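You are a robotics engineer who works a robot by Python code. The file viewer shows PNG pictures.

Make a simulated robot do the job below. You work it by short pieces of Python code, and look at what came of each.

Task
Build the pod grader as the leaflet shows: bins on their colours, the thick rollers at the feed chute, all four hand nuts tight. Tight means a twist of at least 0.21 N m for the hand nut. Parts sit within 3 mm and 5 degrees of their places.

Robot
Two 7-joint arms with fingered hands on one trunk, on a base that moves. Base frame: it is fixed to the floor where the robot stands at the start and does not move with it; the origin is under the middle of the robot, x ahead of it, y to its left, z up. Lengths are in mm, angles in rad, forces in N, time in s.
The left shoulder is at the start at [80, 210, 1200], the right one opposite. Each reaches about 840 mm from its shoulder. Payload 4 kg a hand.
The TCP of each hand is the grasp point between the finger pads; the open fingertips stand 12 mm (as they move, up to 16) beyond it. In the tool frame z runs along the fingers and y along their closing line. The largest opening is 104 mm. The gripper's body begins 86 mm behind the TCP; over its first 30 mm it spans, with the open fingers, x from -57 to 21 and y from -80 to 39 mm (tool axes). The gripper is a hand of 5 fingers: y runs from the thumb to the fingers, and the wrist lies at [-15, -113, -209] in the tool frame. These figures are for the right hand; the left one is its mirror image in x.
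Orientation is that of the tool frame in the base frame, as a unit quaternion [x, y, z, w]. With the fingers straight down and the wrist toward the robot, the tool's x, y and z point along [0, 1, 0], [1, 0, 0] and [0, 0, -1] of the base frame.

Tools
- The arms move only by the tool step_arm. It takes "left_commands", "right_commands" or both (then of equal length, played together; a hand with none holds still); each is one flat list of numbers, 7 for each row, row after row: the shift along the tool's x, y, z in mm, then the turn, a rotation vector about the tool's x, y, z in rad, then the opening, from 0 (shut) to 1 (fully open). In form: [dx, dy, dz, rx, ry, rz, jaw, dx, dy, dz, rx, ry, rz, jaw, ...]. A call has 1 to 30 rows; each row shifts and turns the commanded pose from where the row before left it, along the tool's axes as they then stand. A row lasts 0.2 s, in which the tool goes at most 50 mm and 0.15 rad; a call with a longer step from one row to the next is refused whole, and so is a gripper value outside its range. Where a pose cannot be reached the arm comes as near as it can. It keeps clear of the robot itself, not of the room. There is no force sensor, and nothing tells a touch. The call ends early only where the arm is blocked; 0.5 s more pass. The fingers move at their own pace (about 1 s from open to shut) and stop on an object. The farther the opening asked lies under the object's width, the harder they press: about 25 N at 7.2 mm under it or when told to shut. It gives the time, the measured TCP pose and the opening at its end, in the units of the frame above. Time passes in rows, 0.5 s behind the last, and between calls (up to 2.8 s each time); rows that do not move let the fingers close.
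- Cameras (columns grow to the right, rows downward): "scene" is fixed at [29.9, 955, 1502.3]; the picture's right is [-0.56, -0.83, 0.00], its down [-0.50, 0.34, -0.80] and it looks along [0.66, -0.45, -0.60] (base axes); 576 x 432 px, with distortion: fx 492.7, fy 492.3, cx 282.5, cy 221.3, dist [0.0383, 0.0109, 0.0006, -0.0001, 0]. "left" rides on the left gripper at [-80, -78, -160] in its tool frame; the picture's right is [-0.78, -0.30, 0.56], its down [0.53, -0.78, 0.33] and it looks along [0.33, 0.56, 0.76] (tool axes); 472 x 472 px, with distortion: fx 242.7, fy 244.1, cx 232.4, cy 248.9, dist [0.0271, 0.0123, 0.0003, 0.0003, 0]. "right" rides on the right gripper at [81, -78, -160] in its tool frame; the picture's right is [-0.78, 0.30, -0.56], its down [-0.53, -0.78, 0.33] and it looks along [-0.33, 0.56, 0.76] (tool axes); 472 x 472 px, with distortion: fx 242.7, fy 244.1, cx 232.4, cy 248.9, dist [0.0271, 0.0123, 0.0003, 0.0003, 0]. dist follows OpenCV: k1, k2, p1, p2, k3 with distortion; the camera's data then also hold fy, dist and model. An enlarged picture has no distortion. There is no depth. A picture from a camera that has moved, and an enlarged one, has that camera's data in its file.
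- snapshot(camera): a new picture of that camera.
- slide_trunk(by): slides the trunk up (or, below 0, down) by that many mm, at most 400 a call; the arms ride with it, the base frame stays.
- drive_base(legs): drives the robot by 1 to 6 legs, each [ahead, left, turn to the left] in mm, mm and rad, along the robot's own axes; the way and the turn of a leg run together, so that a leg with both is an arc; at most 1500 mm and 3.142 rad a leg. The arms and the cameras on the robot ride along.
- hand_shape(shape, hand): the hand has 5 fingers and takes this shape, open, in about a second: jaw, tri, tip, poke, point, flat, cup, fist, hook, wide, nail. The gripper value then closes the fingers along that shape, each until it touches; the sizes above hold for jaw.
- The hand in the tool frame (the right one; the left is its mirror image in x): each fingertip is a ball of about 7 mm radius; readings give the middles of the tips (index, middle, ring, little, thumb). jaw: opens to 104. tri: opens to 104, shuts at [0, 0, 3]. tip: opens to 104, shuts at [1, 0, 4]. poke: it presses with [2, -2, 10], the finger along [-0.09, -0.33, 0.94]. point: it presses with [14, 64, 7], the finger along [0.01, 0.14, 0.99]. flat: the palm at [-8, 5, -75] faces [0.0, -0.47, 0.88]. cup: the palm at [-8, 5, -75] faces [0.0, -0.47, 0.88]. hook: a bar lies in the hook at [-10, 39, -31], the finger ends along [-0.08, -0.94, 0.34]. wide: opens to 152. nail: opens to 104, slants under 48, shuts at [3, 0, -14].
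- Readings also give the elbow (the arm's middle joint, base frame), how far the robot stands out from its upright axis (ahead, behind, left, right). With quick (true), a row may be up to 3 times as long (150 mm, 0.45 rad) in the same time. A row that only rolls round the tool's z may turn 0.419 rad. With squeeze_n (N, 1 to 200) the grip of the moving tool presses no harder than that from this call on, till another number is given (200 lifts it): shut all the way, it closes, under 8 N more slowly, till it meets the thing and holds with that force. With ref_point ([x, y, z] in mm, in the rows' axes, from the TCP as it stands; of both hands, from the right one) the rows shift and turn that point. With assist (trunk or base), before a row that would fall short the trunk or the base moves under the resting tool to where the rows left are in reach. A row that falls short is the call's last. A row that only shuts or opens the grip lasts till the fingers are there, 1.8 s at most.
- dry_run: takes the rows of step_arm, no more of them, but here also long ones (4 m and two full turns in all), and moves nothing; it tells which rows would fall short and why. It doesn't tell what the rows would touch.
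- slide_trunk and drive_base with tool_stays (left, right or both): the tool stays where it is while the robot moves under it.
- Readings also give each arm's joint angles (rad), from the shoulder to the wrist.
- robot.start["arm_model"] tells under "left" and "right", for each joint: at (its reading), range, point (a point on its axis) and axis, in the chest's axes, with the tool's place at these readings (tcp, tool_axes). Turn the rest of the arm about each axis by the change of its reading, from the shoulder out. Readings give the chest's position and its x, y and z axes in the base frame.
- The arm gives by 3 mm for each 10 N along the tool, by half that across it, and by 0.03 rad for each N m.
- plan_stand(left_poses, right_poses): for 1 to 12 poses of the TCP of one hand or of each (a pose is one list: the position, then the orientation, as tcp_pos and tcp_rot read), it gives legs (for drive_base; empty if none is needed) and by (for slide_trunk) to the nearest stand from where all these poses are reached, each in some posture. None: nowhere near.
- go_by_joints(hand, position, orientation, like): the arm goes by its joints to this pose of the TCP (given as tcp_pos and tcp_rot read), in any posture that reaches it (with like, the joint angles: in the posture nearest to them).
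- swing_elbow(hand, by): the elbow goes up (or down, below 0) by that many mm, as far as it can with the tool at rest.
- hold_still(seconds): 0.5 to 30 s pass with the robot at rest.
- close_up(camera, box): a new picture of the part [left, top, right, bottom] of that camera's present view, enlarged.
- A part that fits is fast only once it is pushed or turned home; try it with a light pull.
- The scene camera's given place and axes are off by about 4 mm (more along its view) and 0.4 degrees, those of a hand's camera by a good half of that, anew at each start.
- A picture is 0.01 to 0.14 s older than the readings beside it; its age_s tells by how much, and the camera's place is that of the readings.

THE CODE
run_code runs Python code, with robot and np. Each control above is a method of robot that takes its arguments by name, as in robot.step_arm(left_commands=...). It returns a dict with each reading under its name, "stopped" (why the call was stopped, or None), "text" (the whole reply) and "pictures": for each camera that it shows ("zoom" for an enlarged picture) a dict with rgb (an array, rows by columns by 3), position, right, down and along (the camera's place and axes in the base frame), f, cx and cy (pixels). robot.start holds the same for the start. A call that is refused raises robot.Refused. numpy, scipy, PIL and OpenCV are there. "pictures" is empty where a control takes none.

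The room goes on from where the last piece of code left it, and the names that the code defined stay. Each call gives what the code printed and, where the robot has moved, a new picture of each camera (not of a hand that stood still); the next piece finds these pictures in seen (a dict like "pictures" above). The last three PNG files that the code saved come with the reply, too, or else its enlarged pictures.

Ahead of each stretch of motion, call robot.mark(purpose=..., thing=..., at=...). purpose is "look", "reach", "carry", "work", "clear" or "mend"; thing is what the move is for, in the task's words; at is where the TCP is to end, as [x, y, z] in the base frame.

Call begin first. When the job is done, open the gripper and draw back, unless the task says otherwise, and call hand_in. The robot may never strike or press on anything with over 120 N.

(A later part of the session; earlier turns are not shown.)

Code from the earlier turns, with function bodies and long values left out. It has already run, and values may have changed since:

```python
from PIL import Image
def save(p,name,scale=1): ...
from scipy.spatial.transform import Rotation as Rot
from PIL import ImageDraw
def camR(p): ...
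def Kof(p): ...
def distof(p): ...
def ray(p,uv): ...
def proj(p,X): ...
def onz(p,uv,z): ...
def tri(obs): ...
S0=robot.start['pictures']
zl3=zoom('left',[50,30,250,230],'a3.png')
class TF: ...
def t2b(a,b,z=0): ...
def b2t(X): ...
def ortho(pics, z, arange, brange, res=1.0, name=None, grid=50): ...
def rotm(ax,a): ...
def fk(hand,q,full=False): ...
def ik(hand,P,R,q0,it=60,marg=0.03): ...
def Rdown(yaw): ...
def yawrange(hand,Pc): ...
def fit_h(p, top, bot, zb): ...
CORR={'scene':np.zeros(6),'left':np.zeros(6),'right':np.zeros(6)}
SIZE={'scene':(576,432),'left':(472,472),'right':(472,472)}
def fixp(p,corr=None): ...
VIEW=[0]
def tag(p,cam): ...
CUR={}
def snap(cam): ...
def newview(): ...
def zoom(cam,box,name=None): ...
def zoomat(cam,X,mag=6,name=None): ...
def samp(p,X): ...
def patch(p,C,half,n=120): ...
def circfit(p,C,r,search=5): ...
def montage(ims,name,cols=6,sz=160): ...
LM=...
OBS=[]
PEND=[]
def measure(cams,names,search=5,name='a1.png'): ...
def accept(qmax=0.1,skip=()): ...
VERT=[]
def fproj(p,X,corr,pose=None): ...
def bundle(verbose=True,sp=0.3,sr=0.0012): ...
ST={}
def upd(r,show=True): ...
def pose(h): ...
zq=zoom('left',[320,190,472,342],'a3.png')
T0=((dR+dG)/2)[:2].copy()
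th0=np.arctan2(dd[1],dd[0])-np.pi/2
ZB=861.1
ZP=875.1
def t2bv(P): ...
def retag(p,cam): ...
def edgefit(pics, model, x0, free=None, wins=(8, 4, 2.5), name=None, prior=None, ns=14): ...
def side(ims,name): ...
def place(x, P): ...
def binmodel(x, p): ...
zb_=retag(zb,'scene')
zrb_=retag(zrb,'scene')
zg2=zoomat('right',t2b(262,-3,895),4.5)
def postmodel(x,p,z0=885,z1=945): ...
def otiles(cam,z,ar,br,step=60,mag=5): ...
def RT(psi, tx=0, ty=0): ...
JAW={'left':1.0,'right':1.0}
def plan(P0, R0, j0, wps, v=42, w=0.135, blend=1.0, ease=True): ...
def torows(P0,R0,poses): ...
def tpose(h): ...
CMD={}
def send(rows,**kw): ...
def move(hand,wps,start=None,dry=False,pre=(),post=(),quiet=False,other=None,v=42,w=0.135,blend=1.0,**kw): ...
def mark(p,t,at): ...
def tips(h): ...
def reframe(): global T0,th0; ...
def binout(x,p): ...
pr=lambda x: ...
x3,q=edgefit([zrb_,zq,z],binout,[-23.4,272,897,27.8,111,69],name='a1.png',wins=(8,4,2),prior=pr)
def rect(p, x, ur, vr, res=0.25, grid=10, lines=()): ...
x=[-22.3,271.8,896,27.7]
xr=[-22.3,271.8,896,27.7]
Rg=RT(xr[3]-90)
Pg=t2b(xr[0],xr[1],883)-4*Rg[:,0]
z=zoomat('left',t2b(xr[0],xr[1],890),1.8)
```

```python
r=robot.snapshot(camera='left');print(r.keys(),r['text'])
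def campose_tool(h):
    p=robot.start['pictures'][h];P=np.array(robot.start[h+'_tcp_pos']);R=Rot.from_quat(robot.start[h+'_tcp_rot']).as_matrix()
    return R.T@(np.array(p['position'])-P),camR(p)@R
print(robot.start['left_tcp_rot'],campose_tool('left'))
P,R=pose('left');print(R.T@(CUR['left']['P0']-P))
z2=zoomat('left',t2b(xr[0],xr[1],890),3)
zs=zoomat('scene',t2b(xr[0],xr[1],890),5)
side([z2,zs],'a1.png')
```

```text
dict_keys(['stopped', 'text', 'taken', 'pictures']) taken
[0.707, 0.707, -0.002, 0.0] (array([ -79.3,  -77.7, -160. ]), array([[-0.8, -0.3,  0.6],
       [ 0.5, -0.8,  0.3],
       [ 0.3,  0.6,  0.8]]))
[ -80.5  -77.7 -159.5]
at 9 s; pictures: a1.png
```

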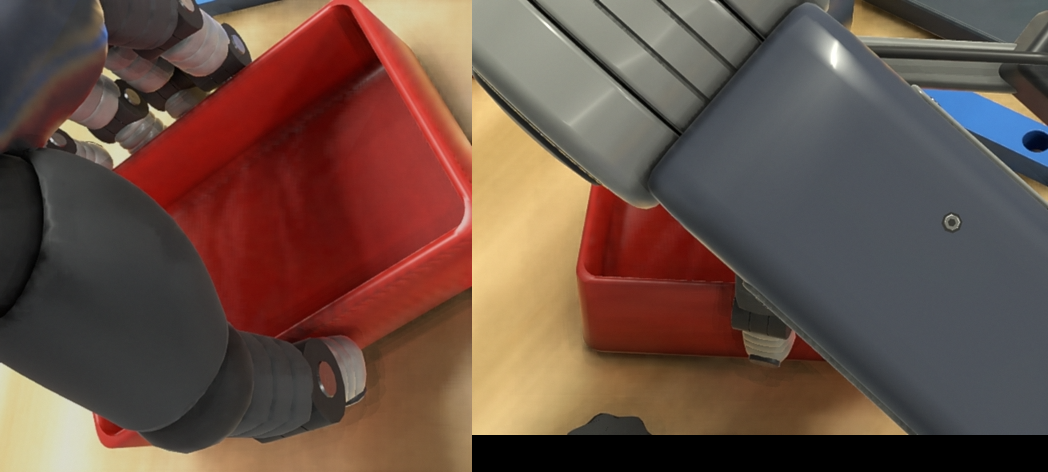

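```python
PAIRS={'left':[],'right':[]}
def addpair(r):
    for h in PAIRS:
        if h in r.get('pictures',{}) and h+'_tcp_pos' in r:
            p=r['pictures'][h];P=np.array(r[h+'_tcp_pos']);R=Rot.from_quat(r[h+'_tcp_rot']).as_matrix();U,_,Vt=np.linalg.svd(camR(p))
            PAIRS[h].append((R.T@(np.array(p['position'])-P),(U@Vt)@R))
addpair(robot.start)
def upd(r,show=True):
    for k,v in r.items():
        if k not in('pictures','text'): ST[k]=v
    addpair(r)
    if r.get('stopped'): print('STOPPED',r['stopped'])
    return r
np.set_printoptions(precision=4);print(PAIRS);np.set_printoptions(precision=1)
P,R=pose('left');print((CUR['left']['R0']@R).round(4).tolist())
def rigid(base,x):
    return base[0]+base[1]@x[:3],base[1]@Rot.from_rotvec(np.radians(x[3:6])).as_matrix()
def tframe(a,b,z,yaw): return t2b(a,b,z),rotm([0,0,1],th0+np.radians(yaw))
def tdesc(F):
    e=Rot.from_matrix(rotm([0,0,1],-th0)@F[1]).as_euler('ZYX',degrees=True);return '%s yaw %.2f pitch %.2f roll %.2f'%(b2t(F[0]),*e)
def fit6(pics,base,segs,wins=(10,5,2.5),free=range(6),name=None,prior=None,ns=14):
    # segs: for each picture a list of local segments
    ids={id(p['rgb']):np.array(s,float) for p,s in zip(pics,segs)}
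    def model(x,p):
        P,R=rigid(base,x);return ids[id(p['rgb'])]@R.T+P
    x,q=edgefit(pics,model,np.zeros(6),free=list(free),wins=wins,name=name,prior=prior,ns=ns)
    return rigid(base,x),q
F0=tframe(-22.3-1.0,271.8-3.5,896,30)
segs=[[(-48,-35,-.4),(15,-35,-.4)],[(-53.2,-27,-.4),(-53.2,27,-.4)],[(-48,32.2,-.4),(-12,32.2,-.4)],[(-56,-27,-34.4),(-56,27,-34.4)],[(-48,35,-34.4),(-20,35,-34.4)]]
F,q=fit6([z],F0,[segs],name='a1.png',wins=(6,3,2));print(tdesc(F),q)
```

```text
{'left': [(array([ -79.2531,  -77.6531, -159.9574]), array([[-0.7753, -0.2952,  0.5583],
       [ 0.5346, -0.7774,  0.3313],
       [ 0.3363,  0.5554,  0.7606]]))], 'right': [(array([  79.4516,  -77.1484, -158.5078]), array([[-0.7771,  0.295 , -0.556 ],
       [-0.5342, -0.7763,  0.3347],
       [-0.3329,  0.557 ,  0.7608]]))]}
[[-0.776, -0.2972, 0.5563], [0.5355, -0.7765, 0.3322], [0.3332, 0.5557, 0.7617]]
[-23.9 267.7 896.8] yaw 31.01 pitch -1.58 roll -0.37 0.11020759740191016
at 9 s; pictures: a1.png
```

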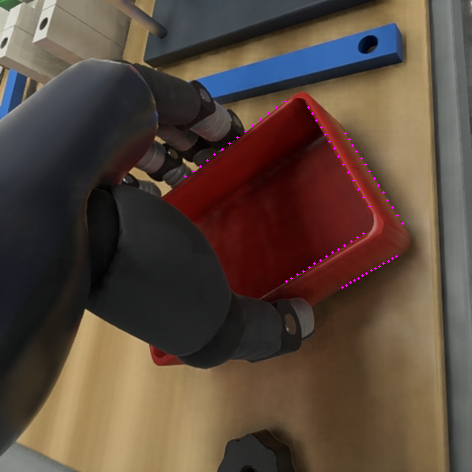

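```python
P,R=pose('left');PAIRS['left'].append((R.T@(seen['left']['position']-P),camR(seen['left'])@R))
MOUNT={}
def setmount():
    for h,s in(('left',-1),('right',1)):
        t=np.mean([a for a,b in PAIRS[h]]+[np.array([s*80.4,-78,-160])]*2,0)
        MOUNT[h]=(t,Rot.from_matrix(np.array([b for a,b in PAIRS[h]])).mean().as_matrix())
setmount()
def toolof(p):
    t,M=MOUNT[p['cam']];R=p['R0'].T@M;return p['P0']-R@t,R
for v in range(4):
    o=[o for o in OBS if o['p']['cam']=='left' and o['p']['view']==v]
    if o: print(v,b2t(toolof(o[0]['p'])[0]))
print(b2t(toolof(CUR['left'])[0]),b2t(toolof(tag(seen['left'],'left'))[0]),b2t(Pg))
```

```text
1 [-220.3   41.  1127.7]
2 [ -58.5  399.5 1126.9]
3 [-24.9 275.3 922.9]
[-29.5 267.8 882.3] [-29.5 267.8 882.3] [-25.8 269.9 883. ]
at 9 s; pictures: none, as the robot has not moved
```

```python
def cpose(h): return toolof(CUR[h])
def look(*cams):
    VIEW[0]+=1
    for c in cams or SIZE: snap(c)
def inv(F): return -F[1].T@F[0],F[1].T
def mul(A,B): return A[0]+A[1]@B[0],A[1]@B[1]
def up(F,dz): return F[0]+[0,0,dz],F[1]
def ddesc(A,B): return (b2t(A[0])-b2t(B[0])),np.degrees(Rot.from_matrix(rotm([0,0,1],-th0)@A[1]@B[1].T@rotm([0,0,1],th0)).as_rotvec()).round(2).tolist()
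F=(F[0],rotm([0,0,1],th0+np.radians(30.7)))
G=mul(inv(cpose('left')),F)      # bin in the hand
Tg=mul(tframe(0,75,ZP+35,0),inv(G));S=cpose('left')
wp=[(S[0]+[0,0,60],S[1],.55,30),(t2b(-18,225,1003),RT(-72),.55),(up(Tg,106)[0],Tg[1],.55),(up(Tg,45)[0],Tg[1],.55,32),(up(Tg,12)[0],Tg[1],.55,18)]
move('left',wp,start=S,dry=True)
mark('carry','red bin',Tg[0]);move('left',wp,start=S);look('left','right','scene');print('cam off',ddesc(cpose('left'),CMD['left']));print(tips('left'))
Fb=mul(cpose('left'),G);z=zoomat('left',Fb[0]-Fb[1]@[20,0,15],1.9)
F,q=fit6([z],Fb,[segs],name='a1.png',wins=(6,3,2));print(tdesc(Fb));print(tdesc(F),q)
side([zoomat('right',Fb[0],2.5),zoomat('scene',Fb[0],4)],'a2.png')
```

```text
left 13 rows: every row is in reach
left fingertips at the last pose, as now bent (base frame): [[576.0, 479.0, 904.0], [592.0, 484.0, 904.0], [608.0, 491.0, 909.0], [621.0, 497.0, 922.0], [554.0, 556.0, 906.0]]
left [ -3.3  77.4 907.2] psi -93.10 tilt [0.28, 0.4] gap 65.9 q [0.72, 0.92, -1.21, 1.62, 1.41, -1.48, -0.89] t 11.7 | off [ 1.5 -0.5 -0.4] [0.21, 0.31, -0.01]
cam off (array([-0.5,  0.4,  1.5]), [0.04, -0.16, -0.04])
[[ -5.9  40.6   3.7]
 [ 11.   40.7   4.1]
 [ 27.   39.7  -0.3]
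 [ 43.   39.5 -12.3]
 [ -0.1 -38.9   3.1]]
[ -0.5  75.4 923.6] yaw -0.04 pitch -0.16 roll 0.04
[  0.7  75.1 923.1] yaw -1.47 pitch 0.12 roll -0.19 0.029675966456452433
at 12 s; pictures: scene, left, a1.png, a2.png
```

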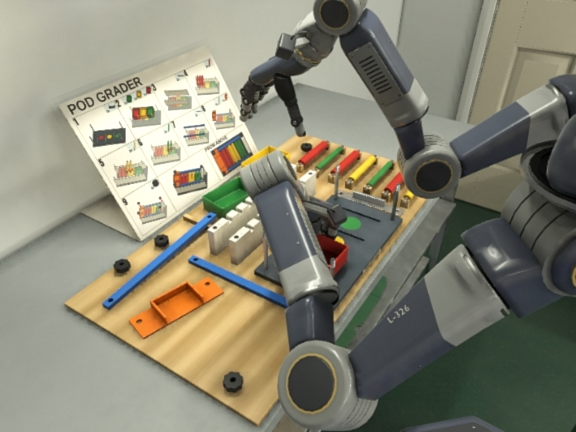

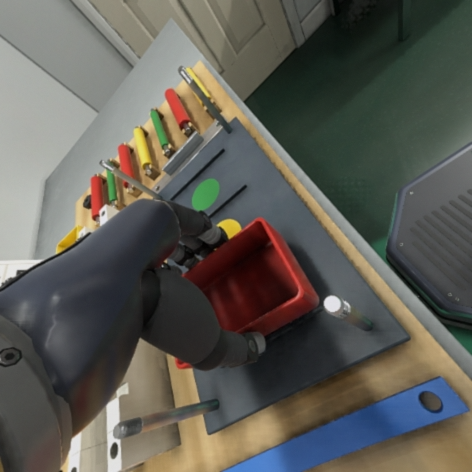

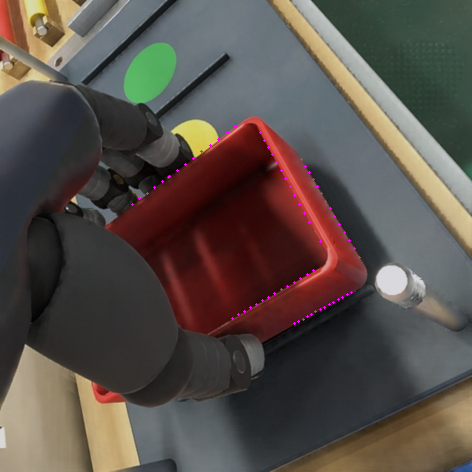

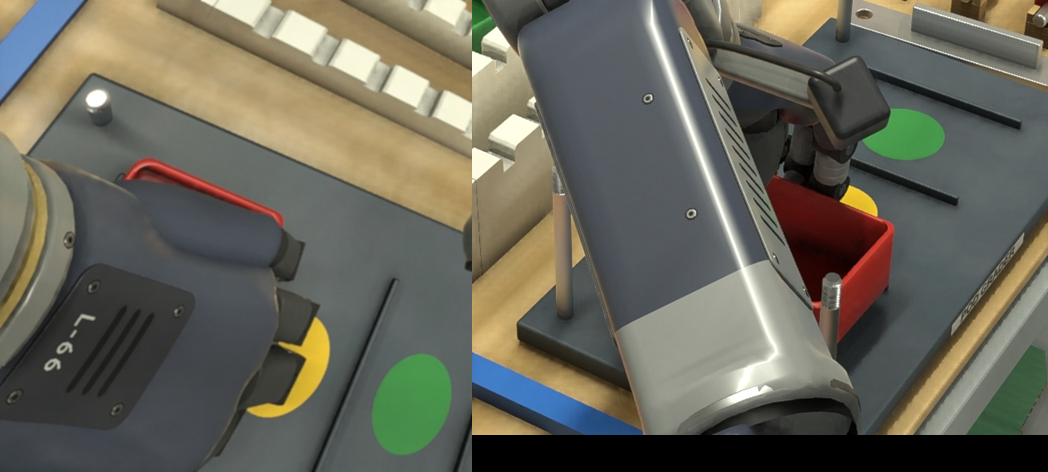

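```python
VFIX={}
def vp(p):
    v=VFIX.get((p['cam'],p['view']))
    if v is None: return p['P0'],p['R0']
    return p['P0']+v[:3],p['R0']@Rot.from_rotvec(v[3:]).as_matrix()
def fixp(p,corr=None):
    c=CORR[p['cam']];P,R=vp(p);q=dict(p)
    q['position']=P+R.T@c[:3];q['right'],q['down'],q['along']=Rot.from_rotvec(c[3:]).as_matrix()@R;return q
def toolof(p):
    t,M=MOUNT[p['cam']];P,R0=vp(p);R=R0.T@M;return P-R@t,R
SP,SR=0.7,0.002
def bundle2(verbose=True):
    V=bundle(verbose,SP,SR);vs=sorted({(o['p']['cam'],o['p']['view']) for o in OBS if o['p']['cam']!='scene'})
    for k,v in zip(vs,V):
        VFIX[k]=v
        if verbose>1: print(k,v[:3],np.degrees(v[3:]).round(2).tolist())
    for c in CUR: CUR[c]=fixp(CUR[c])
    reframe()
measure(['left'],['dotG','b1N','pFL','pNL','pFR','pNR','cNL','eN'],search=3,name='a2.png')
for o in PEND: print(o['p']['cam'],o['nm'],b2t(o['c'])-b2t(LM[o['nm']][0]),round(o['r'],2),round(o['q'],2))
accept();bundle2(2)
F,q=fit6([z],F,[segs],wins=(3,2));print(tdesc(F),q);print(b2t(cpose('left')[0]))
```

```text
left dotG [-0.8 -4.3  0. ] 22.29 0.02
left b1N [-1.7 -0.8  0. ] 4.98 0.05
left pFL [ 1.3 -1.5  0. ] 3.03 0.01
left pNL [-1.3 -1.6  0. ] 3.04 0.0
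left pFR [-1.4 -0.9  0. ] 2.91 0.08
left pNR [-2.1  2.6  0. ] 2.88 0.17
left cNL [ 1.1 -1.5  0. ] 4.92 0.03
left eN [1.5 2.9 0. ] 4.65 0.1
scene [ 1.4 -1.   3.1] [0.12, 0.13, -0.09]
left [0.9 0.3 0.9] [-0.07, 0.08, -0.01]
right [ 1.   1.4 -2.4] [-0.12, 0.06, 0.06]
res rms 0.13 max 0.54 dotG left pose 1.14 0.0043
('left', 1) [0.1 0.  0.3] [0.04, -0.09, 0.02]
('left', 2) [0.1 0.2 0.1] [0.16, -0.07, -0.04]
('left', 3) [-0.  -0.6  0.5] [0.14, 0.1, 0.02]
('left', 5) [-0.   0.7 -1.1] [0.01, 0.24, 0.01]
('right', 1) [-0.3  0.1  0.5] [-0.11, 0.04, -0.0]
('right', 2) [ 0.2 -0.3 -0.4] [0.09, 0.02, -0.06]
frame [601.3 448.3] 0.3943
[  2.5  76.5 922.3] yaw -1.65 pitch -0.13 roll -1.57 0.03564251065497895
[ -3.2  78.7 908.4]
at 12 s; pictures: a2.png
```

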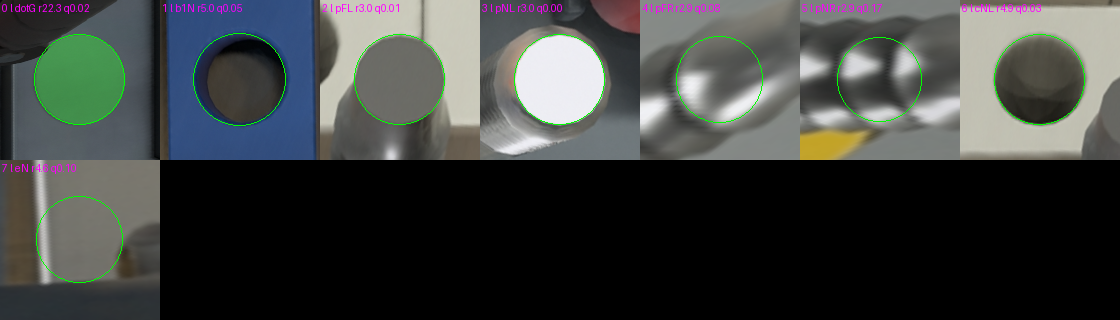

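```python
OBS[:]=[o for o in OBS if not(o['p']['view']==5 and o['nm'] in('pFR','pNR','eN'))]
bundle2(2)
F,q=fit6([z],F,[segs],wins=(3,2));print(tdesc(F),q);print(b2t(cpose('left')[0]))
for n in('pFL','pFR','pNL','pNR','dotY','cNL','b1N'): print(n,b2t(LM[n][0]))
```

```text
scene [ 1.3 -1.4  2.2] [0.19, 0.15, -0.13]
left [0.5 0.4 0.9] [0.03, -0.03, -0.03]
right [ 0.6  1.5 -2.3] [-0.13, 0.07, 0.06]
res rms 0.04 max 0.08 pFL left pose 1.19 0.0017
('left', 1) [ 0. -0.  0.] [0.01, -0.01, 0.02]
('left', 2) [0.2 0.2 0.2] [0.02, -0.01, -0.03]
('left', 3) [-0.2 -0.5  0.9] [0.07, 0.06, 0.04]
('left', 5) [ 0.2  0.6 -1.2] [-0.09, 0.01, -0.02]
('right', 1) [-0.4  0.1  0.4] [-0.08, 0.02, -0.03]
('right', 2) [ 0.2 -0.2 -0.3] [0.05, 0.02, -0.03]
frame [600.9 449. ] 0.393
[  2.5  75.9 922. ] yaw -1.45 pitch 0.07 roll -0.08 0.048201485147653274
[ -3.5  78.3 907.8]
pFL [ 67.8 134.7 965.7]
pFR [  67.8 -134.7  965.7]
pNL [-67.8 134.7 965.6]
pNR [ -67.8 -134.7  965.7]
dotY [  0.   0. 877.]
cNL [134.6 134.7 922.4]
b1N [-71.2 180.5 872.6]
at 12 s; pictures: none, as the robot has not moved
```

```python
def dist_c(a,b,d): return lambda L:(np.linalg.norm(L[a]-L[b])-d)/0.05 if a in L and b in L else 0.
VERT[:]=[dist_c('pFL','pFR',270),dist_c('pNL','pNR',270),dist_c('pFL','pNL',136),dist_c('pFR','pNR',136),dist_c('pFL','pNR',np.hypot(270,136)),dist_c('pFR','pNL',np.hypot(270,136)),
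 dist_c('dotR','dotG',150),dist_c('cFL','cFR',270),dist_c('cNL','cNR',270),dist_c('b1F','b1N',270),dist_c('b2L','b2R',270),dist_c('eF','eN',136),dist_c('chL','chR',136)]
bundle2(2)
def setz():
    global ZP,ZB
    ZB=LM['cNL'][0][2]-60;ZP=ZB+14;print('ZB %.1f ZP %.1f dots %.1f posts %.1f'%(ZB,ZP,LM['dotY'][0][2],LM['pFL'][0][2]))
setz()
F,q=fit6([z],F,[segs],wins=(3,2));print(tdesc(F),q)
S=cpose('left');G=mul(inv(S),F);Tg=mul(tframe(0,75,ZP+35,0),inv(G));print(ddesc(Tg,S))
mark('carry','red bin',Tg[0]);move('left',[(up(Tg,6.5)[0],Tg[1],.55,5),(up(Tg,-0.5)[0],Tg[1],.55,5)],start=S,blend=0);look('left')
measure(['left'],['dotG','b1N','pFL','pNL','cNL'],search=4,name='a2.png');accept();bundle2(0)
Fb=mul(cpose('left'),G);z=zoomat('left',Fb[0]-Fb[1]@[20,0,15],1.9)
F,q=fit6([z],Fb,[segs],name='a1.png',wins=(6,3,2));print(tdesc(Fb));print(tdesc(F),q,VFIX[('left',VIEW[0])][:3])
```

```text
scene [ 1.1 -1.2  0.7] [0.2, 0.17, -0.12]
left [0.5 0.7 1.2] [0.04, -0.03, -0.02]
right [ 1.   1.4 -1.9] [-0.14, 0.06, 0.06]
res rms 0.04 max 0.11 pFL left pose 1.45 0.0019
('left', 1) [-0.  -0.3  0.1] [0.04, 0.0, 0.04]
('left', 2) [0.2 0.4 0.5] [0.0, -0.0, -0.04]
('left', 3) [-0.3 -0.3  0.7] [0.06, 0.06, 0.02]
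('left', 5) [ 0.4  0.5 -1.5] [-0.11, 0.01, -0.02]
('right', 1) [-0.5 -0.2  0.4] [-0.05, 0.02, -0.03]
('right', 2) [ 0.3 -0.  -0.3] [0.03, 0.02, -0.04]
frame [601.6 448.8] 0.3932
ZB 861.4 ZP 875.4 dots 875.9 posts 964.8
[  2.3  76.3 921.4] yaw -1.43 pitch 0.06 roll -0.07 0.033586074280258095
(array([ -2.3,  -1.4, -11. ]), [0.07, -0.06, 1.43])
left [ -7.6  76.2 900.5] psi -91.55 tilt [0.16, 0.38] gap 65.5 q [0.73, 0.9, -1.23, 1.64, 1.38, -1.46, -0.87] t 12.8 | off [-1.4 -1.   4.4] [-0.13, 0.03, -0.11]
frame [601.4 448.9] 0.3931
[ -0.4  74.6 915. ] yaw 0.12 pitch 0.01 roll -0.07
[ -0.   74.5 915.5] yaw -0.05 pitch 0.06 roll 1.21 0.006259839704986805 [ 0.3  0.2 -1.7]
at 13 s; pictures: scene, left, a2.png, a1.png
```

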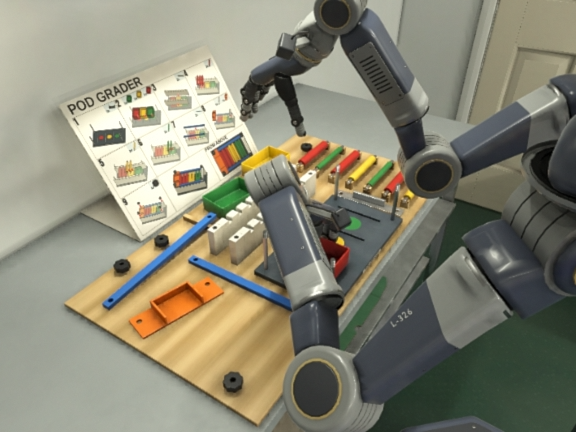

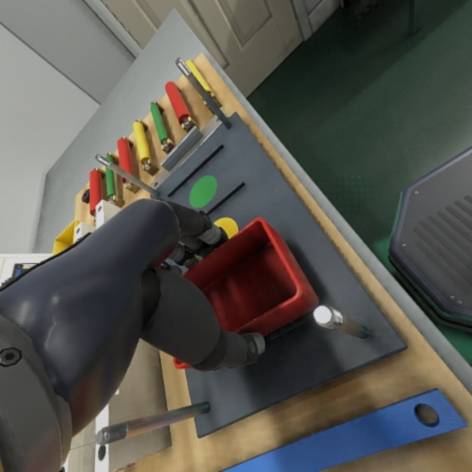

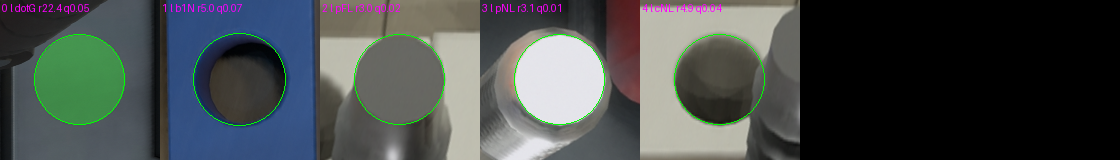

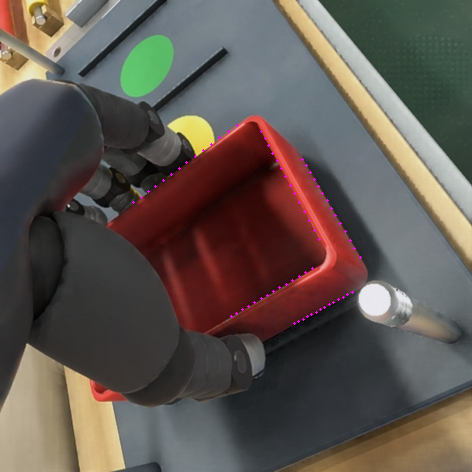

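```python
look('left','scene');print(b2t(cpose('left')[0]))
za=zoomat('left',t2b(-42,111,880),6);zb2=zoomat('scene',t2b(-50,45,885),6);zc=zoomat('left',t2b(-45,42,890),5)
side([za,zb2,zc],'a1.png')
```

```text
[ -7.   76.3 902.9]
at 13 s; pictures: a1.png
```

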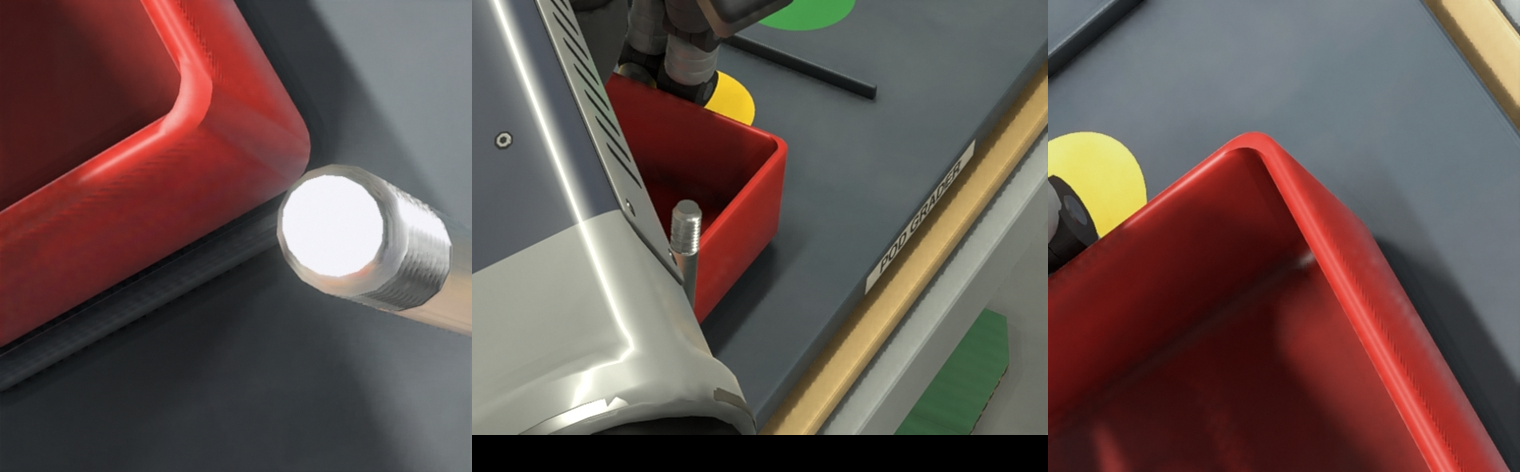

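```python
measure(['left'],['dotG','b1N','pFL','pNL','cNL'],search=4,name='a2.png');accept();bundle2(0)
i1=rect(za,[0,0,879.9,0],(-62,-15),(95,122),0.08,grid=2,lines=[(-50,111,50,114)])
i2=rect(zc,[0,0,915,0],(-62,-15),(30,57),0.08,grid=2,lines=[(-56,40,56,110)])
i3=rect(zb2,[0,0,915,0],(-62,-15),(30,57),0.08,grid=2,lines=[(-56,40,56,110)])
i4=rect(za,[0,0,915,0],(-62,-15),(95,122),0.08,grid=2,lines=[(-56,40,56,110)])
side([i1,i2,i3,i4],'a1.png')
```

```text
frame [601.3 448.9] 0.3931
at 13 s; pictures: a2.png, a1.png
```

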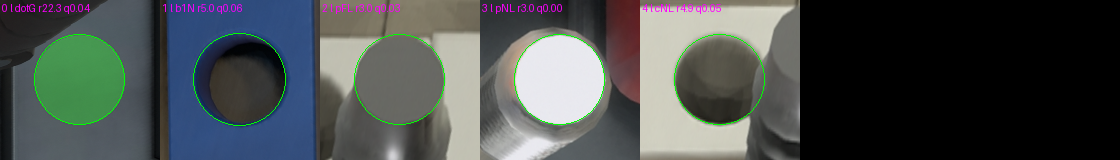

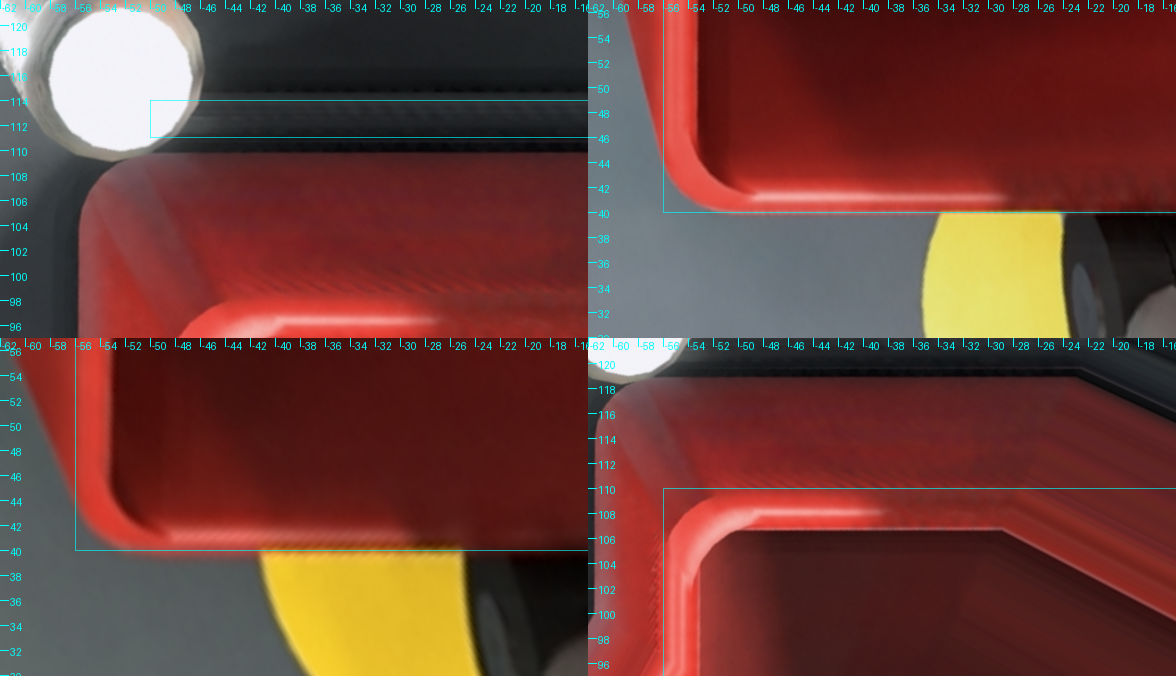

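```python
snap('right');print(b2t(ST['left_elbow']))
zd=zoomat('left',t2b(48,108,890),6);ze=zoomat('right',t2b(48,75,900),6)
side([zd,ze,rect(zd,[0,0,879.4,0],(20,67),(90,122),0.08,grid=2,lines=[(-50,111,50,114)]),rect(ze,[0,0,914.5,0],(30,67),(30,122),0.2,grid=5,lines=[(-56,40,56,110)])],'a1.png')
```

```text
[-202.4  376.8 1011.3]
at 13 s; pictures: a1.png
```

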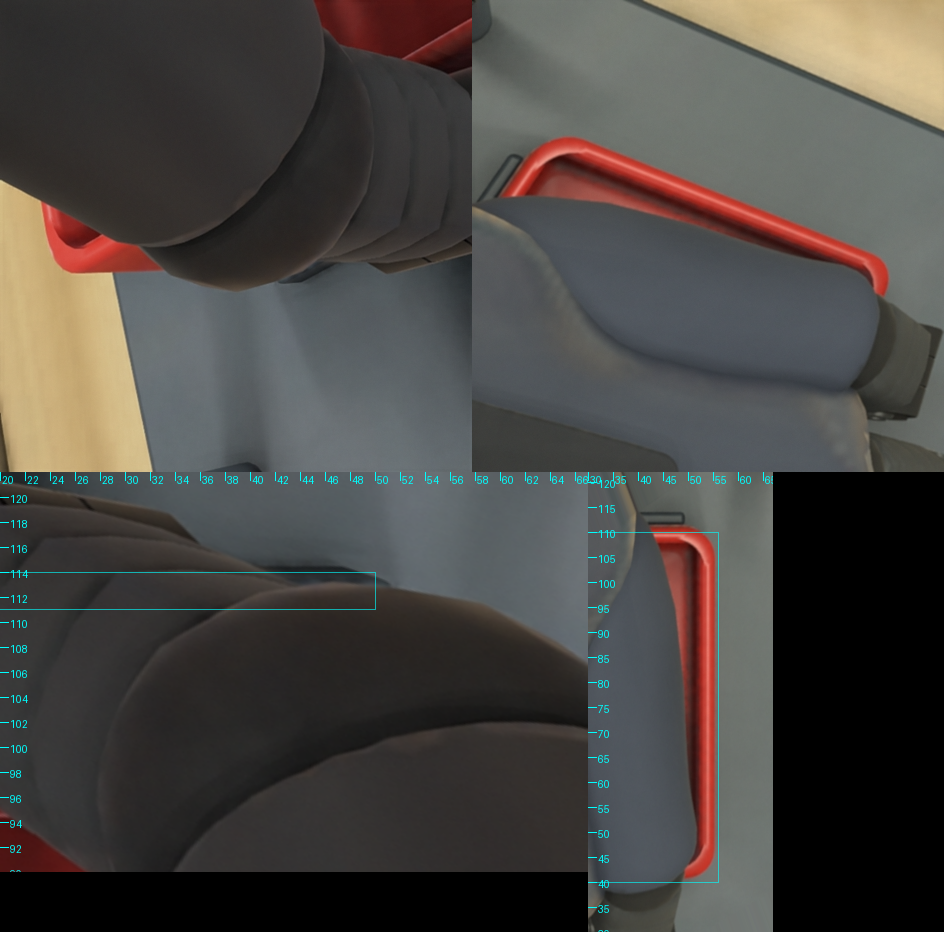

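```python
def tv(a,b,z): return t2b(a,b,z)-t2b(0,0,0)
def nudge(h,steps,jaw=None,**kw):
    # steps: (da,db,dz,dyaw) from the commanded pose, one row each
    P,R=CMD[h];ps=[]
    for s in steps:
        P=P+tv(*s[:3]);R=rotm([0,0,1],np.radians(s[3] if len(s)>3 else 0))@R;ps.append((P,R,s[4] if len(s)>4 else (JAW[h] if jaw is None else jaw)))
    r=send({h:torows(*CMD[h],ps)},**kw);CMD[h]=(P,R);print(tpose(h),'| off',b2t(pose(h)[0])-b2t(P));return r
mark('carry','red bin',Tg[0]);nudge('left',[(0,-.4,3.5,-.2),(0,-.7,0,-.15),(0,0,-3.5,0)])
look('left');measure(['left'],['dotG','b1N','pFL','pNL','cNL'],search=4,name='a2.png');accept();bundle2(0)
Fb=mul(cpose('left'),G);z=zoomat('left',Fb[0]-Fb[1]@[20,0,15],1.9)
F,q=fit6([z],Fb,[segs],name='a1.png',wins=(6,3,2));print(tdesc(Fb));print(tdesc(F),q,VFIX[('left',VIEW[0])][:3])
```

```text
left [ -7.6  75.8 900.5] psi -92.02 tilt [0.43, 0.19] gap 65.5 q [0.72, 0.9, -1.23, 1.63, 1.38, -1.47, -0.87] t 13.6 | off [-1.6 -0.2  4.4]
frame [601.3 448.9] 0.3931
[ -0.7  74.  915. ] yaw -0.28 pitch 0.03 roll 0.20
[ -0.3  74.2 915.3] yaw -0.47 pitch 0.06 roll 1.37 0.007966788684635295 [-0.1  0.   1. ]
at 14 s; pictures: scene, a2.png, a1.png
```

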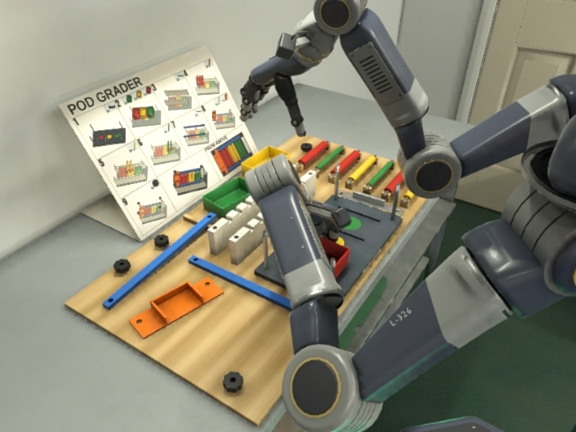

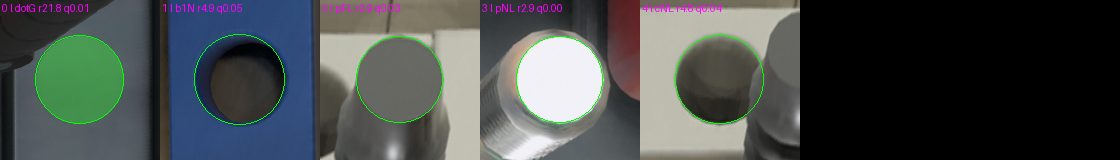

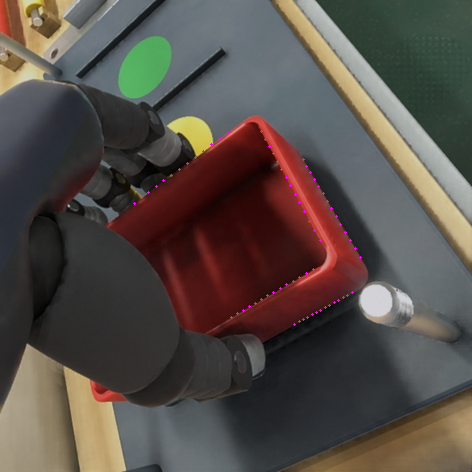

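```python
mark('mend','red bin',Tg[0]);nudge('left',[(0,0,6.5,0),(0,-1.0,0,0.2),(0,0,-3.5,0),(0,0,-3,0)])
look('left');measure(['left'],['dotG','b1N','pFL','pNL','cNL'],search=4,name='a2.png');accept();bundle2(0)
Fb=mul(cpose('left'),G);z=zoomat('left',Fb[0]-Fb[1]@[20,0,15],1.9)
F,q=fit6([z],Fb,[segs],name='a1.png',wins=(6,3,2));print(tdesc(Fb));print(tdesc(F),q,VFIX[('left',VIEW[0])][:3])
```

```text
left [ -5.1  74.7 897.1] psi -91.68 tilt [0.2, 0.15] gap 65.5 q [0.72, 0.89, -1.23, 1.63, 1.37, -1.46, -0.87] t 14.8 | off [ 0.9 -0.3  1. ]
frame [601.3 448.8] 0.3932
[  0.   73.3 911.8] yaw 0.09 pitch 0.27 roll -0.09
[ -0.1  73.8 911.8] yaw 0.39 pitch 0.58 roll 0.19 0.03017550027237839 [-0.6  0.1  0.5]
at 15 s; pictures: scene, left, a2.png, a1.png
```

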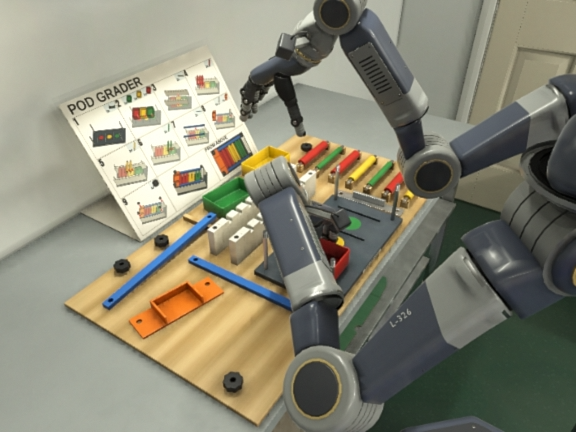

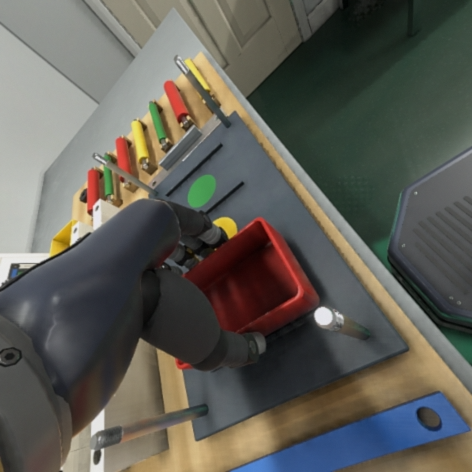

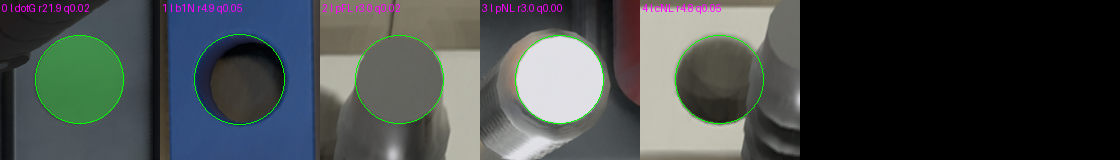

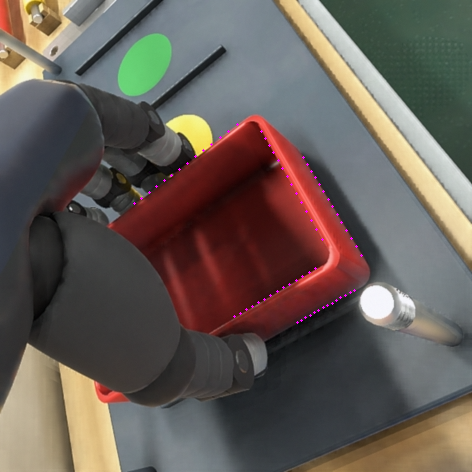

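```python
xg=[262.0,-7.5,897.2,80.4];xy=[281.2,-170,897.2,87.1]
L=[(-56,-35,56,35)]
side([rect(zb_,xg,(-65,65),(-45,45),0.22,lines=L),rect(zg2,xg,(-65,65),(-45,45),0.22,lines=L),rect(zb_,xy,(-65,65),(-45,45),0.22,lines=L),rect(retag(zl3,'left') if 'cam' in zl3 else dict(tag(zl3,'left'),view=1),xy,(-65,65),(-45,45),0.22,lines=L)],'a1.png')
SL=CMD['left'];REST=(t2b(-240,330,985),RT(-52))
wl=[(SL[0]+[0,0,50],SL[1],.84,28),(SL[0]+tv(-10,10,105),SL[1],.84),(REST[0]+[0,0,10],REST[1],.84)]
move('left',wl,start=SL,dry=True)
Rg=RT(xg[3]-90);Pg=t2b(xg[0],xg[1],884)+4*Rg[:,0]
wr=[(Pg+[0,0,100],Rg,.78),(Pg+[0,0,55],Rg,.78,25)]
snap('right');move('right',wr,start=cpose('right'),dry=True)
# leaflet plane
print([b2t(tri([(fixp(dict(tag(S0['scene'],'scene'))),a),(fixp(CUR['right']),b)])[0]) for a,b in[((58,106),(221,0)),((143,241),(121,178))]])
```

```text
left 13 rows: left hand would fall short: row 11, 12, 13 (row 11: joint 1, 6 at its end (1 is at the shoulder); short by 3.0 mm and 0.0 rad; another posture of the arm reaches the last pose; with assist the robot looks for a place from which the rows are in reach)
left fingertips at the last pose, as now bent (base frame): [[286.0, 635.0, 992.0], [294.0, 650.0, 992.0], [301.0, 665.0, 996.0], [308.0, 679.0, 1008.0], [219.0, 680.0, 993.0]]
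right 8 rows: every row is in reach
right fingertips at the last pose, as now bent (base frame): [[900.0, 563.0, 937.0], [905.0, 547.0, 936.0], [908.0, 530.0, 940.0], [910.0, 515.0, 959.0], [787.0, 531.0, 938.0]]
[array([ 500.9,  187.2, 1111.6]), array([339.2, 187.7, 854.6])]
at 15 s; pictures: scene, a1.png
```

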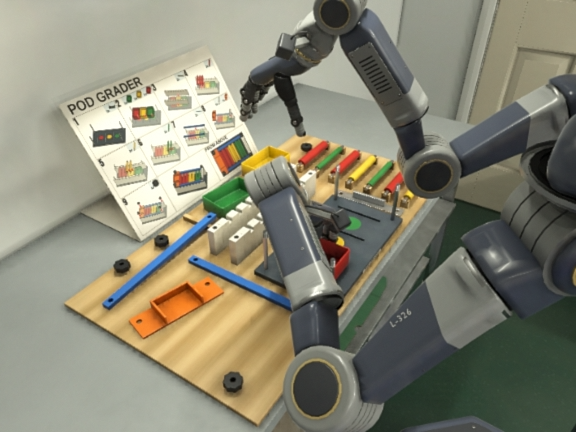

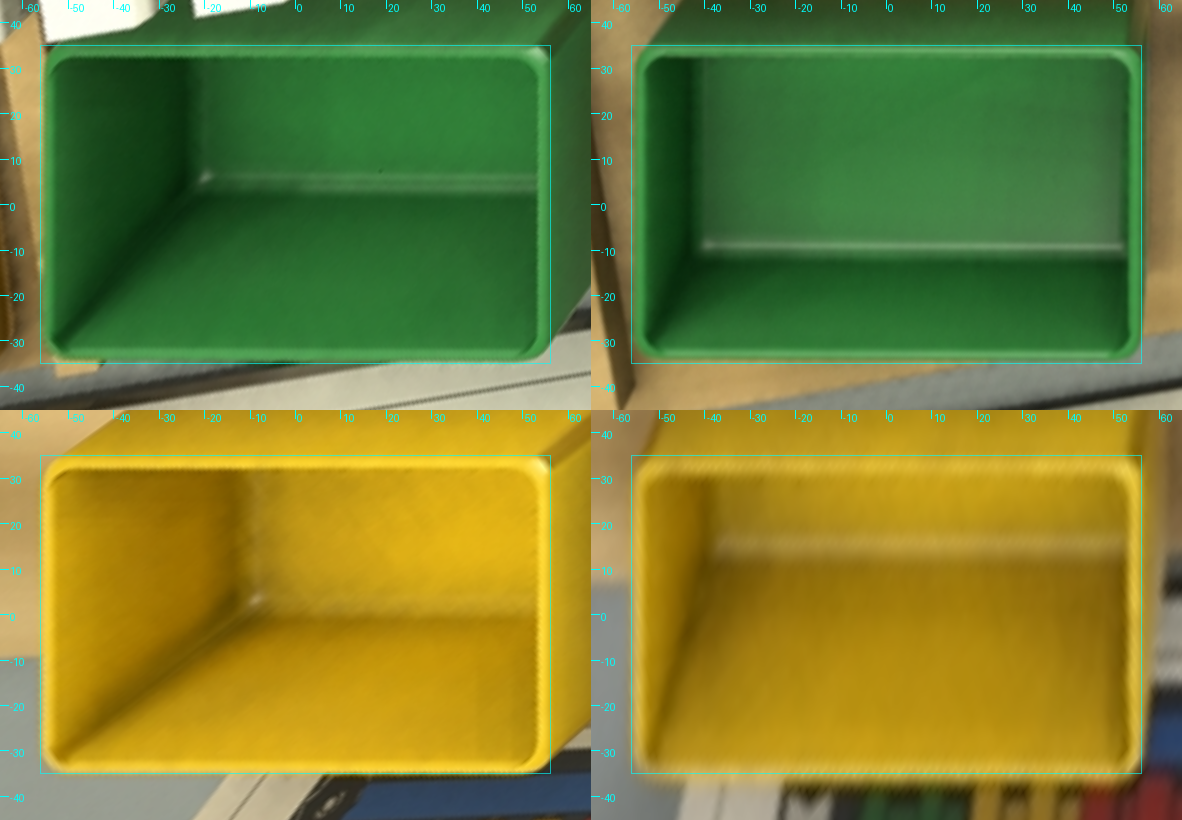

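```python
for REST in[(t2b(-240,330,940),RT(-52)),(t2b(-235,290,950),RT(-55,10)),(t2b(-230,310,960),RT(-60,12))]:
    wl=[(SL[0]+[0,0,50],SL[1],.84,28),(SL[0]+tv(-10,10,105),SL[1],.84),(t2b(-130,210,1000),RT(-75),.84),(REST[0],REST[1],.84)]
    move('left',wl,start=SL,dry=True)
```

```text
left 13 rows: left hand would fall short: row 11, 12, 13 (row 11: joint 1, 6 at its end (1 is at the shoulder); short by 22.0 mm and 0.052 rad; another posture of the arm reaches the last pose; with assist the robot looks for a place from which the rows are in reach)
left fingertips at the last pose, as now bent (base frame): [[286.0, 635.0, 937.0], [294.0, 650.0, 937.0], [301.0, 665.0, 941.0], [308.0, 679.0, 953.0], [219.0, 680.0, 938.0]]
left 12 rows: left hand would fall short: row 11, 12 (row 11: joint 1, 6 at its end (1 is at the shoulder); short by 21.0 mm and 0.052 rad; another posture of the arm reaches the last pose; with assist the robot looks for a place from which the rows are in reach)
left fingertips at the last pose, as now bent (base frame): [[304.0, 599.0, 940.0], [313.0, 614.0, 940.0], [321.0, 627.0, 944.0], [330.0, 640.0, 956.0], [240.0, 646.0, 955.0]]
left 12 rows: left hand would fall short: row 11, 12 (row 11: joint 1, 6 at its end (1 is at the shoulder); short by 12.0 mm and 0.017 rad; another posture of the arm reaches the last pose; with assist the robot looks for a place from which the rows are in reach)
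left fingertips at the last pose, as now bent (base frame): [[298.0, 617.0, 949.0], [308.0, 631.0, 949.0], [318.0, 644.0, 953.0], [329.0, 655.0, 965.0], [239.0, 670.0, 966.0]]
at 15 s; pictures: scene
```

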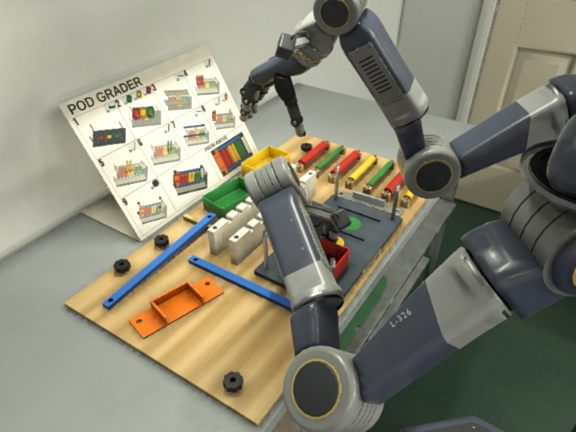

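```python
def chest(): return np.array(ST['chest position']),np.array(ST['chest axes']).T
def iksim(hand,poses,q=None):
    C=chest();q=np.array(ST[hand+'_joint angles']) if q is None else q;out=[]
    for P,R,*_ in poses:
        F=mul(inv(C),(P,R));q,ok=ik(hand,F[0],F[1],q,marg=0.05);out.append((q,ok))
    return out
def armpts(hand,q):
    C=chest();P,R,pts,_=fk(hand,q,True);return np.r_[pts[[1,3,5]],[P]]@C[1].T+C[0]
for REST in[(t2b(-190,290,960),RT(-55,-25)),(t2b(-200,260,970),RT(-65,-20)),(t2b(-180,330,960),RT(-50,-30)),(t2b(-200,250,950),RT(-75,-15))]:
    wl=[(SL[0]+[0,0,50],SL[1],.84,28),(SL[0]+tv(-10,10,105),SL[1],.84),(t2b(-120,190,1000),RT(-78,-10),.84),(REST[0],REST[1],.84)]
    move('left',wl,start=SL,dry=True)
    o=iksim('left',plan(*SL,.84,wl));print(o[-1]);A=armpts('left',o[-1][0]);print([b2t(a) for a in A],proj(CUR['scene'],A).round().tolist())
```

```text
left 12 rows: left hand would fall short: row 11, 12 (row 11: joint 1, 6 at its end (1 is at the shoulder); short by 35.0 mm and 0.122 rad; another posture of the arm reaches the last pose; with assist the robot looks for a place from which the rows are in reach)
left fingertips at the last pose, as now bent (base frame): [[344.0, 617.0, 975.0], [354.0, 631.0, 975.0], [360.0, 646.0, 978.0], [363.0, 663.0, 989.0], [286.0, 661.0, 942.0]]
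(array([ 1.8,  0.5, -0.9,  2. ,  1.7, -2. , -1. ]), False)
[array([-361.5,  209.6, 1199.9]), array([-406. ,  325.4,  926.1]), array([-225.6,  455.7, 1128.3]), array([-138.2,  290.2,  980.5])] [[576.0, 231.0], [518.0, 494.0], [325.0, 391.0], [324.0, 334.0]]
left 11 rows: left hand would fall short: row 10, 11 (row 10: joint 1, 6 at its end (1 is at the shoulder); short by 16.0 mm and 0.035 rad; another posture of the arm reaches the last pose; with assist the robot looks for a place from which the rows are in reach)
left fingertips at the last pose, as now bent (base frame): [[342.0, 580.0, 981.0], [354.0, 593.0, 981.0], [363.0, 606.0, 985.0], [370.0, 621.0, 996.0], [291.0, 636.0, 955.0]]
(array([ 1.8,  0.6, -1. ,  2.1,  1.8, -2. , -0.9]), False)
[array([-361.5,  209.6, 1199.9]), array([-414.6,  354.5,  941.9]), array([-212. ,  420.5, 1153.9]), array([-162. ,  254.9,  989.8])] [[576.0, 231.0], [525.0, 517.0], [333.0, 337.0], [352.0, 320.0]]
left 13 rows: left hand would fall short: row 11, 12, 13 (row 11: joint 1, 6 at its end (1 is at the shoulder); short by 17.0 mm and 0.07 rad; another posture of the arm reaches the last pose; with assist the robot looks for a place from which the rows are in reach)
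left fingertips at the last pose, as now bent (base frame): [[339.0, 661.0, 978.0], [347.0, 676.0, 978.0], [352.0, 692.0, 981.0], [353.0, 709.0, 991.0], [280.0, 699.0, 939.0]]
(array([ 1.8,  0.4, -0.8,  1.9,  1.7, -2. , -1.1]), False)
[array([-361.5,  209.6, 1199.9]), array([-402.2,  317. ,  922.1]), array([-244.4,  499.4, 1101.6]), array([-129.8,  334. ,  973.6])] [[576.0, 231.0], [515.0, 487.0], [318.0, 462.0], [301.0, 357.0]]
left 11 rows: left hand would fall short: row 10, 11 (row 10: joint 1, 6 at its end (1 is at the shoulder); short by 9.0 mm and 0.017 rad; another posture of the arm reaches the last pose; with assist the robot looks for a place from which the rows are in reach)
left fingertips at the last pose, as now bent (base frame): [[341.0, 566.0, 958.0], [354.0, 577.0, 958.0], [366.0, 588.0, 962.0], [376.0, 601.0, 973.0], [298.0, 632.0, 938.0]]
(array([ 1.8,  0.6, -1.2,  2.1,  1.7, -2. , -1. ]), False)
[array([-361.5,  209.6, 1199.9]), array([-419.8,  369.5,  952.1]), array([-188.4,  404.7, 1140.8]), array([-171.8,  245.8,  963.9])] [[576.0, 231.0], [530.0, 529.0], [318.0, 325.0], [360.0, 331.0]]
at 15 s; pictures: scene
```

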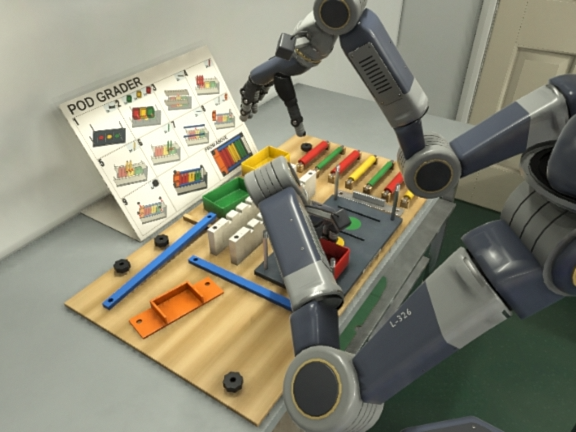

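```python
rng=np.random.default_rng(0);res=[]
ROI=t2bv([[a,b,z] for a in(-80,0,80) for b in(-150,0,150) for z in(880,990)]);cam=CUR['scene']['position']
def segd(P,Q,A,B):
    t=np.linspace(0,1,12)[:,None];X=A+(B-A)*t;d=Q-P;u=np.clip((X-P)@d/(d@d),0,1)[:,None];return np.linalg.norm(X-P-u*d,axis=1).min()
posts=t2bv([[a,b,965] for a in(-68,68) for b in(-135,135)])
q0=np.array(ST['left_joint angles'])
for i in range(900):
    a,b,z,psi,tx,ty=rng.uniform([-280,120,900,-90,-20,-25],[-160,420,1040,10,30,25]);F=(t2b(a,b,z),RT(psi,tx,ty))
    t,M=MOUNT['left'];p=dict(CUR['left']);p['position']=F[0]+F[1]@t;p['right'],p['down'],p['along']=M@F[1].T
    uv=proj(p,posts);vis=((uv>10)&(uv<462)).all(1)&((uv[:,1]<185)|(uv[:,0]>290))&((posts-p['position'])@p['along']>0)
    if vis.sum()<4: continue
    Fc=mul(inv(chest()),F);q,ok=ik('left',Fc[0],Fc[1],q0,marg=0.12)
    if not ok: continue
    A=armpts('left',q);cl=min(segd(cam,r,A[k],A[k+1]) for r in ROI for k in range(3))
    res.append((round(cl),np.round([a,b,z,psi,tx,ty]).tolist(),q.round(1).tolist(),b2t(A[1]).round().tolist()))
for r in sorted(res,reverse=True)[:12]: print(r)
```

```text
(129, [-164.0, 404.0, 939.0, -84.0, -9.0, -22.0], [1.6, 1.4, -1.7, 1.3, 2.2, -1.9, -1.5], [-379.0, 504.0, 1143.0])
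(55, [-166.0, 324.0, 949.0, -65.0, 2.0, -15.0], [1.7, 1.0, -1.3, 1.9, 1.7, -1.9, -0.9], [-420.0, 445.0, 1023.0])
at 15 s; pictures: none, as the robot has not moved
```

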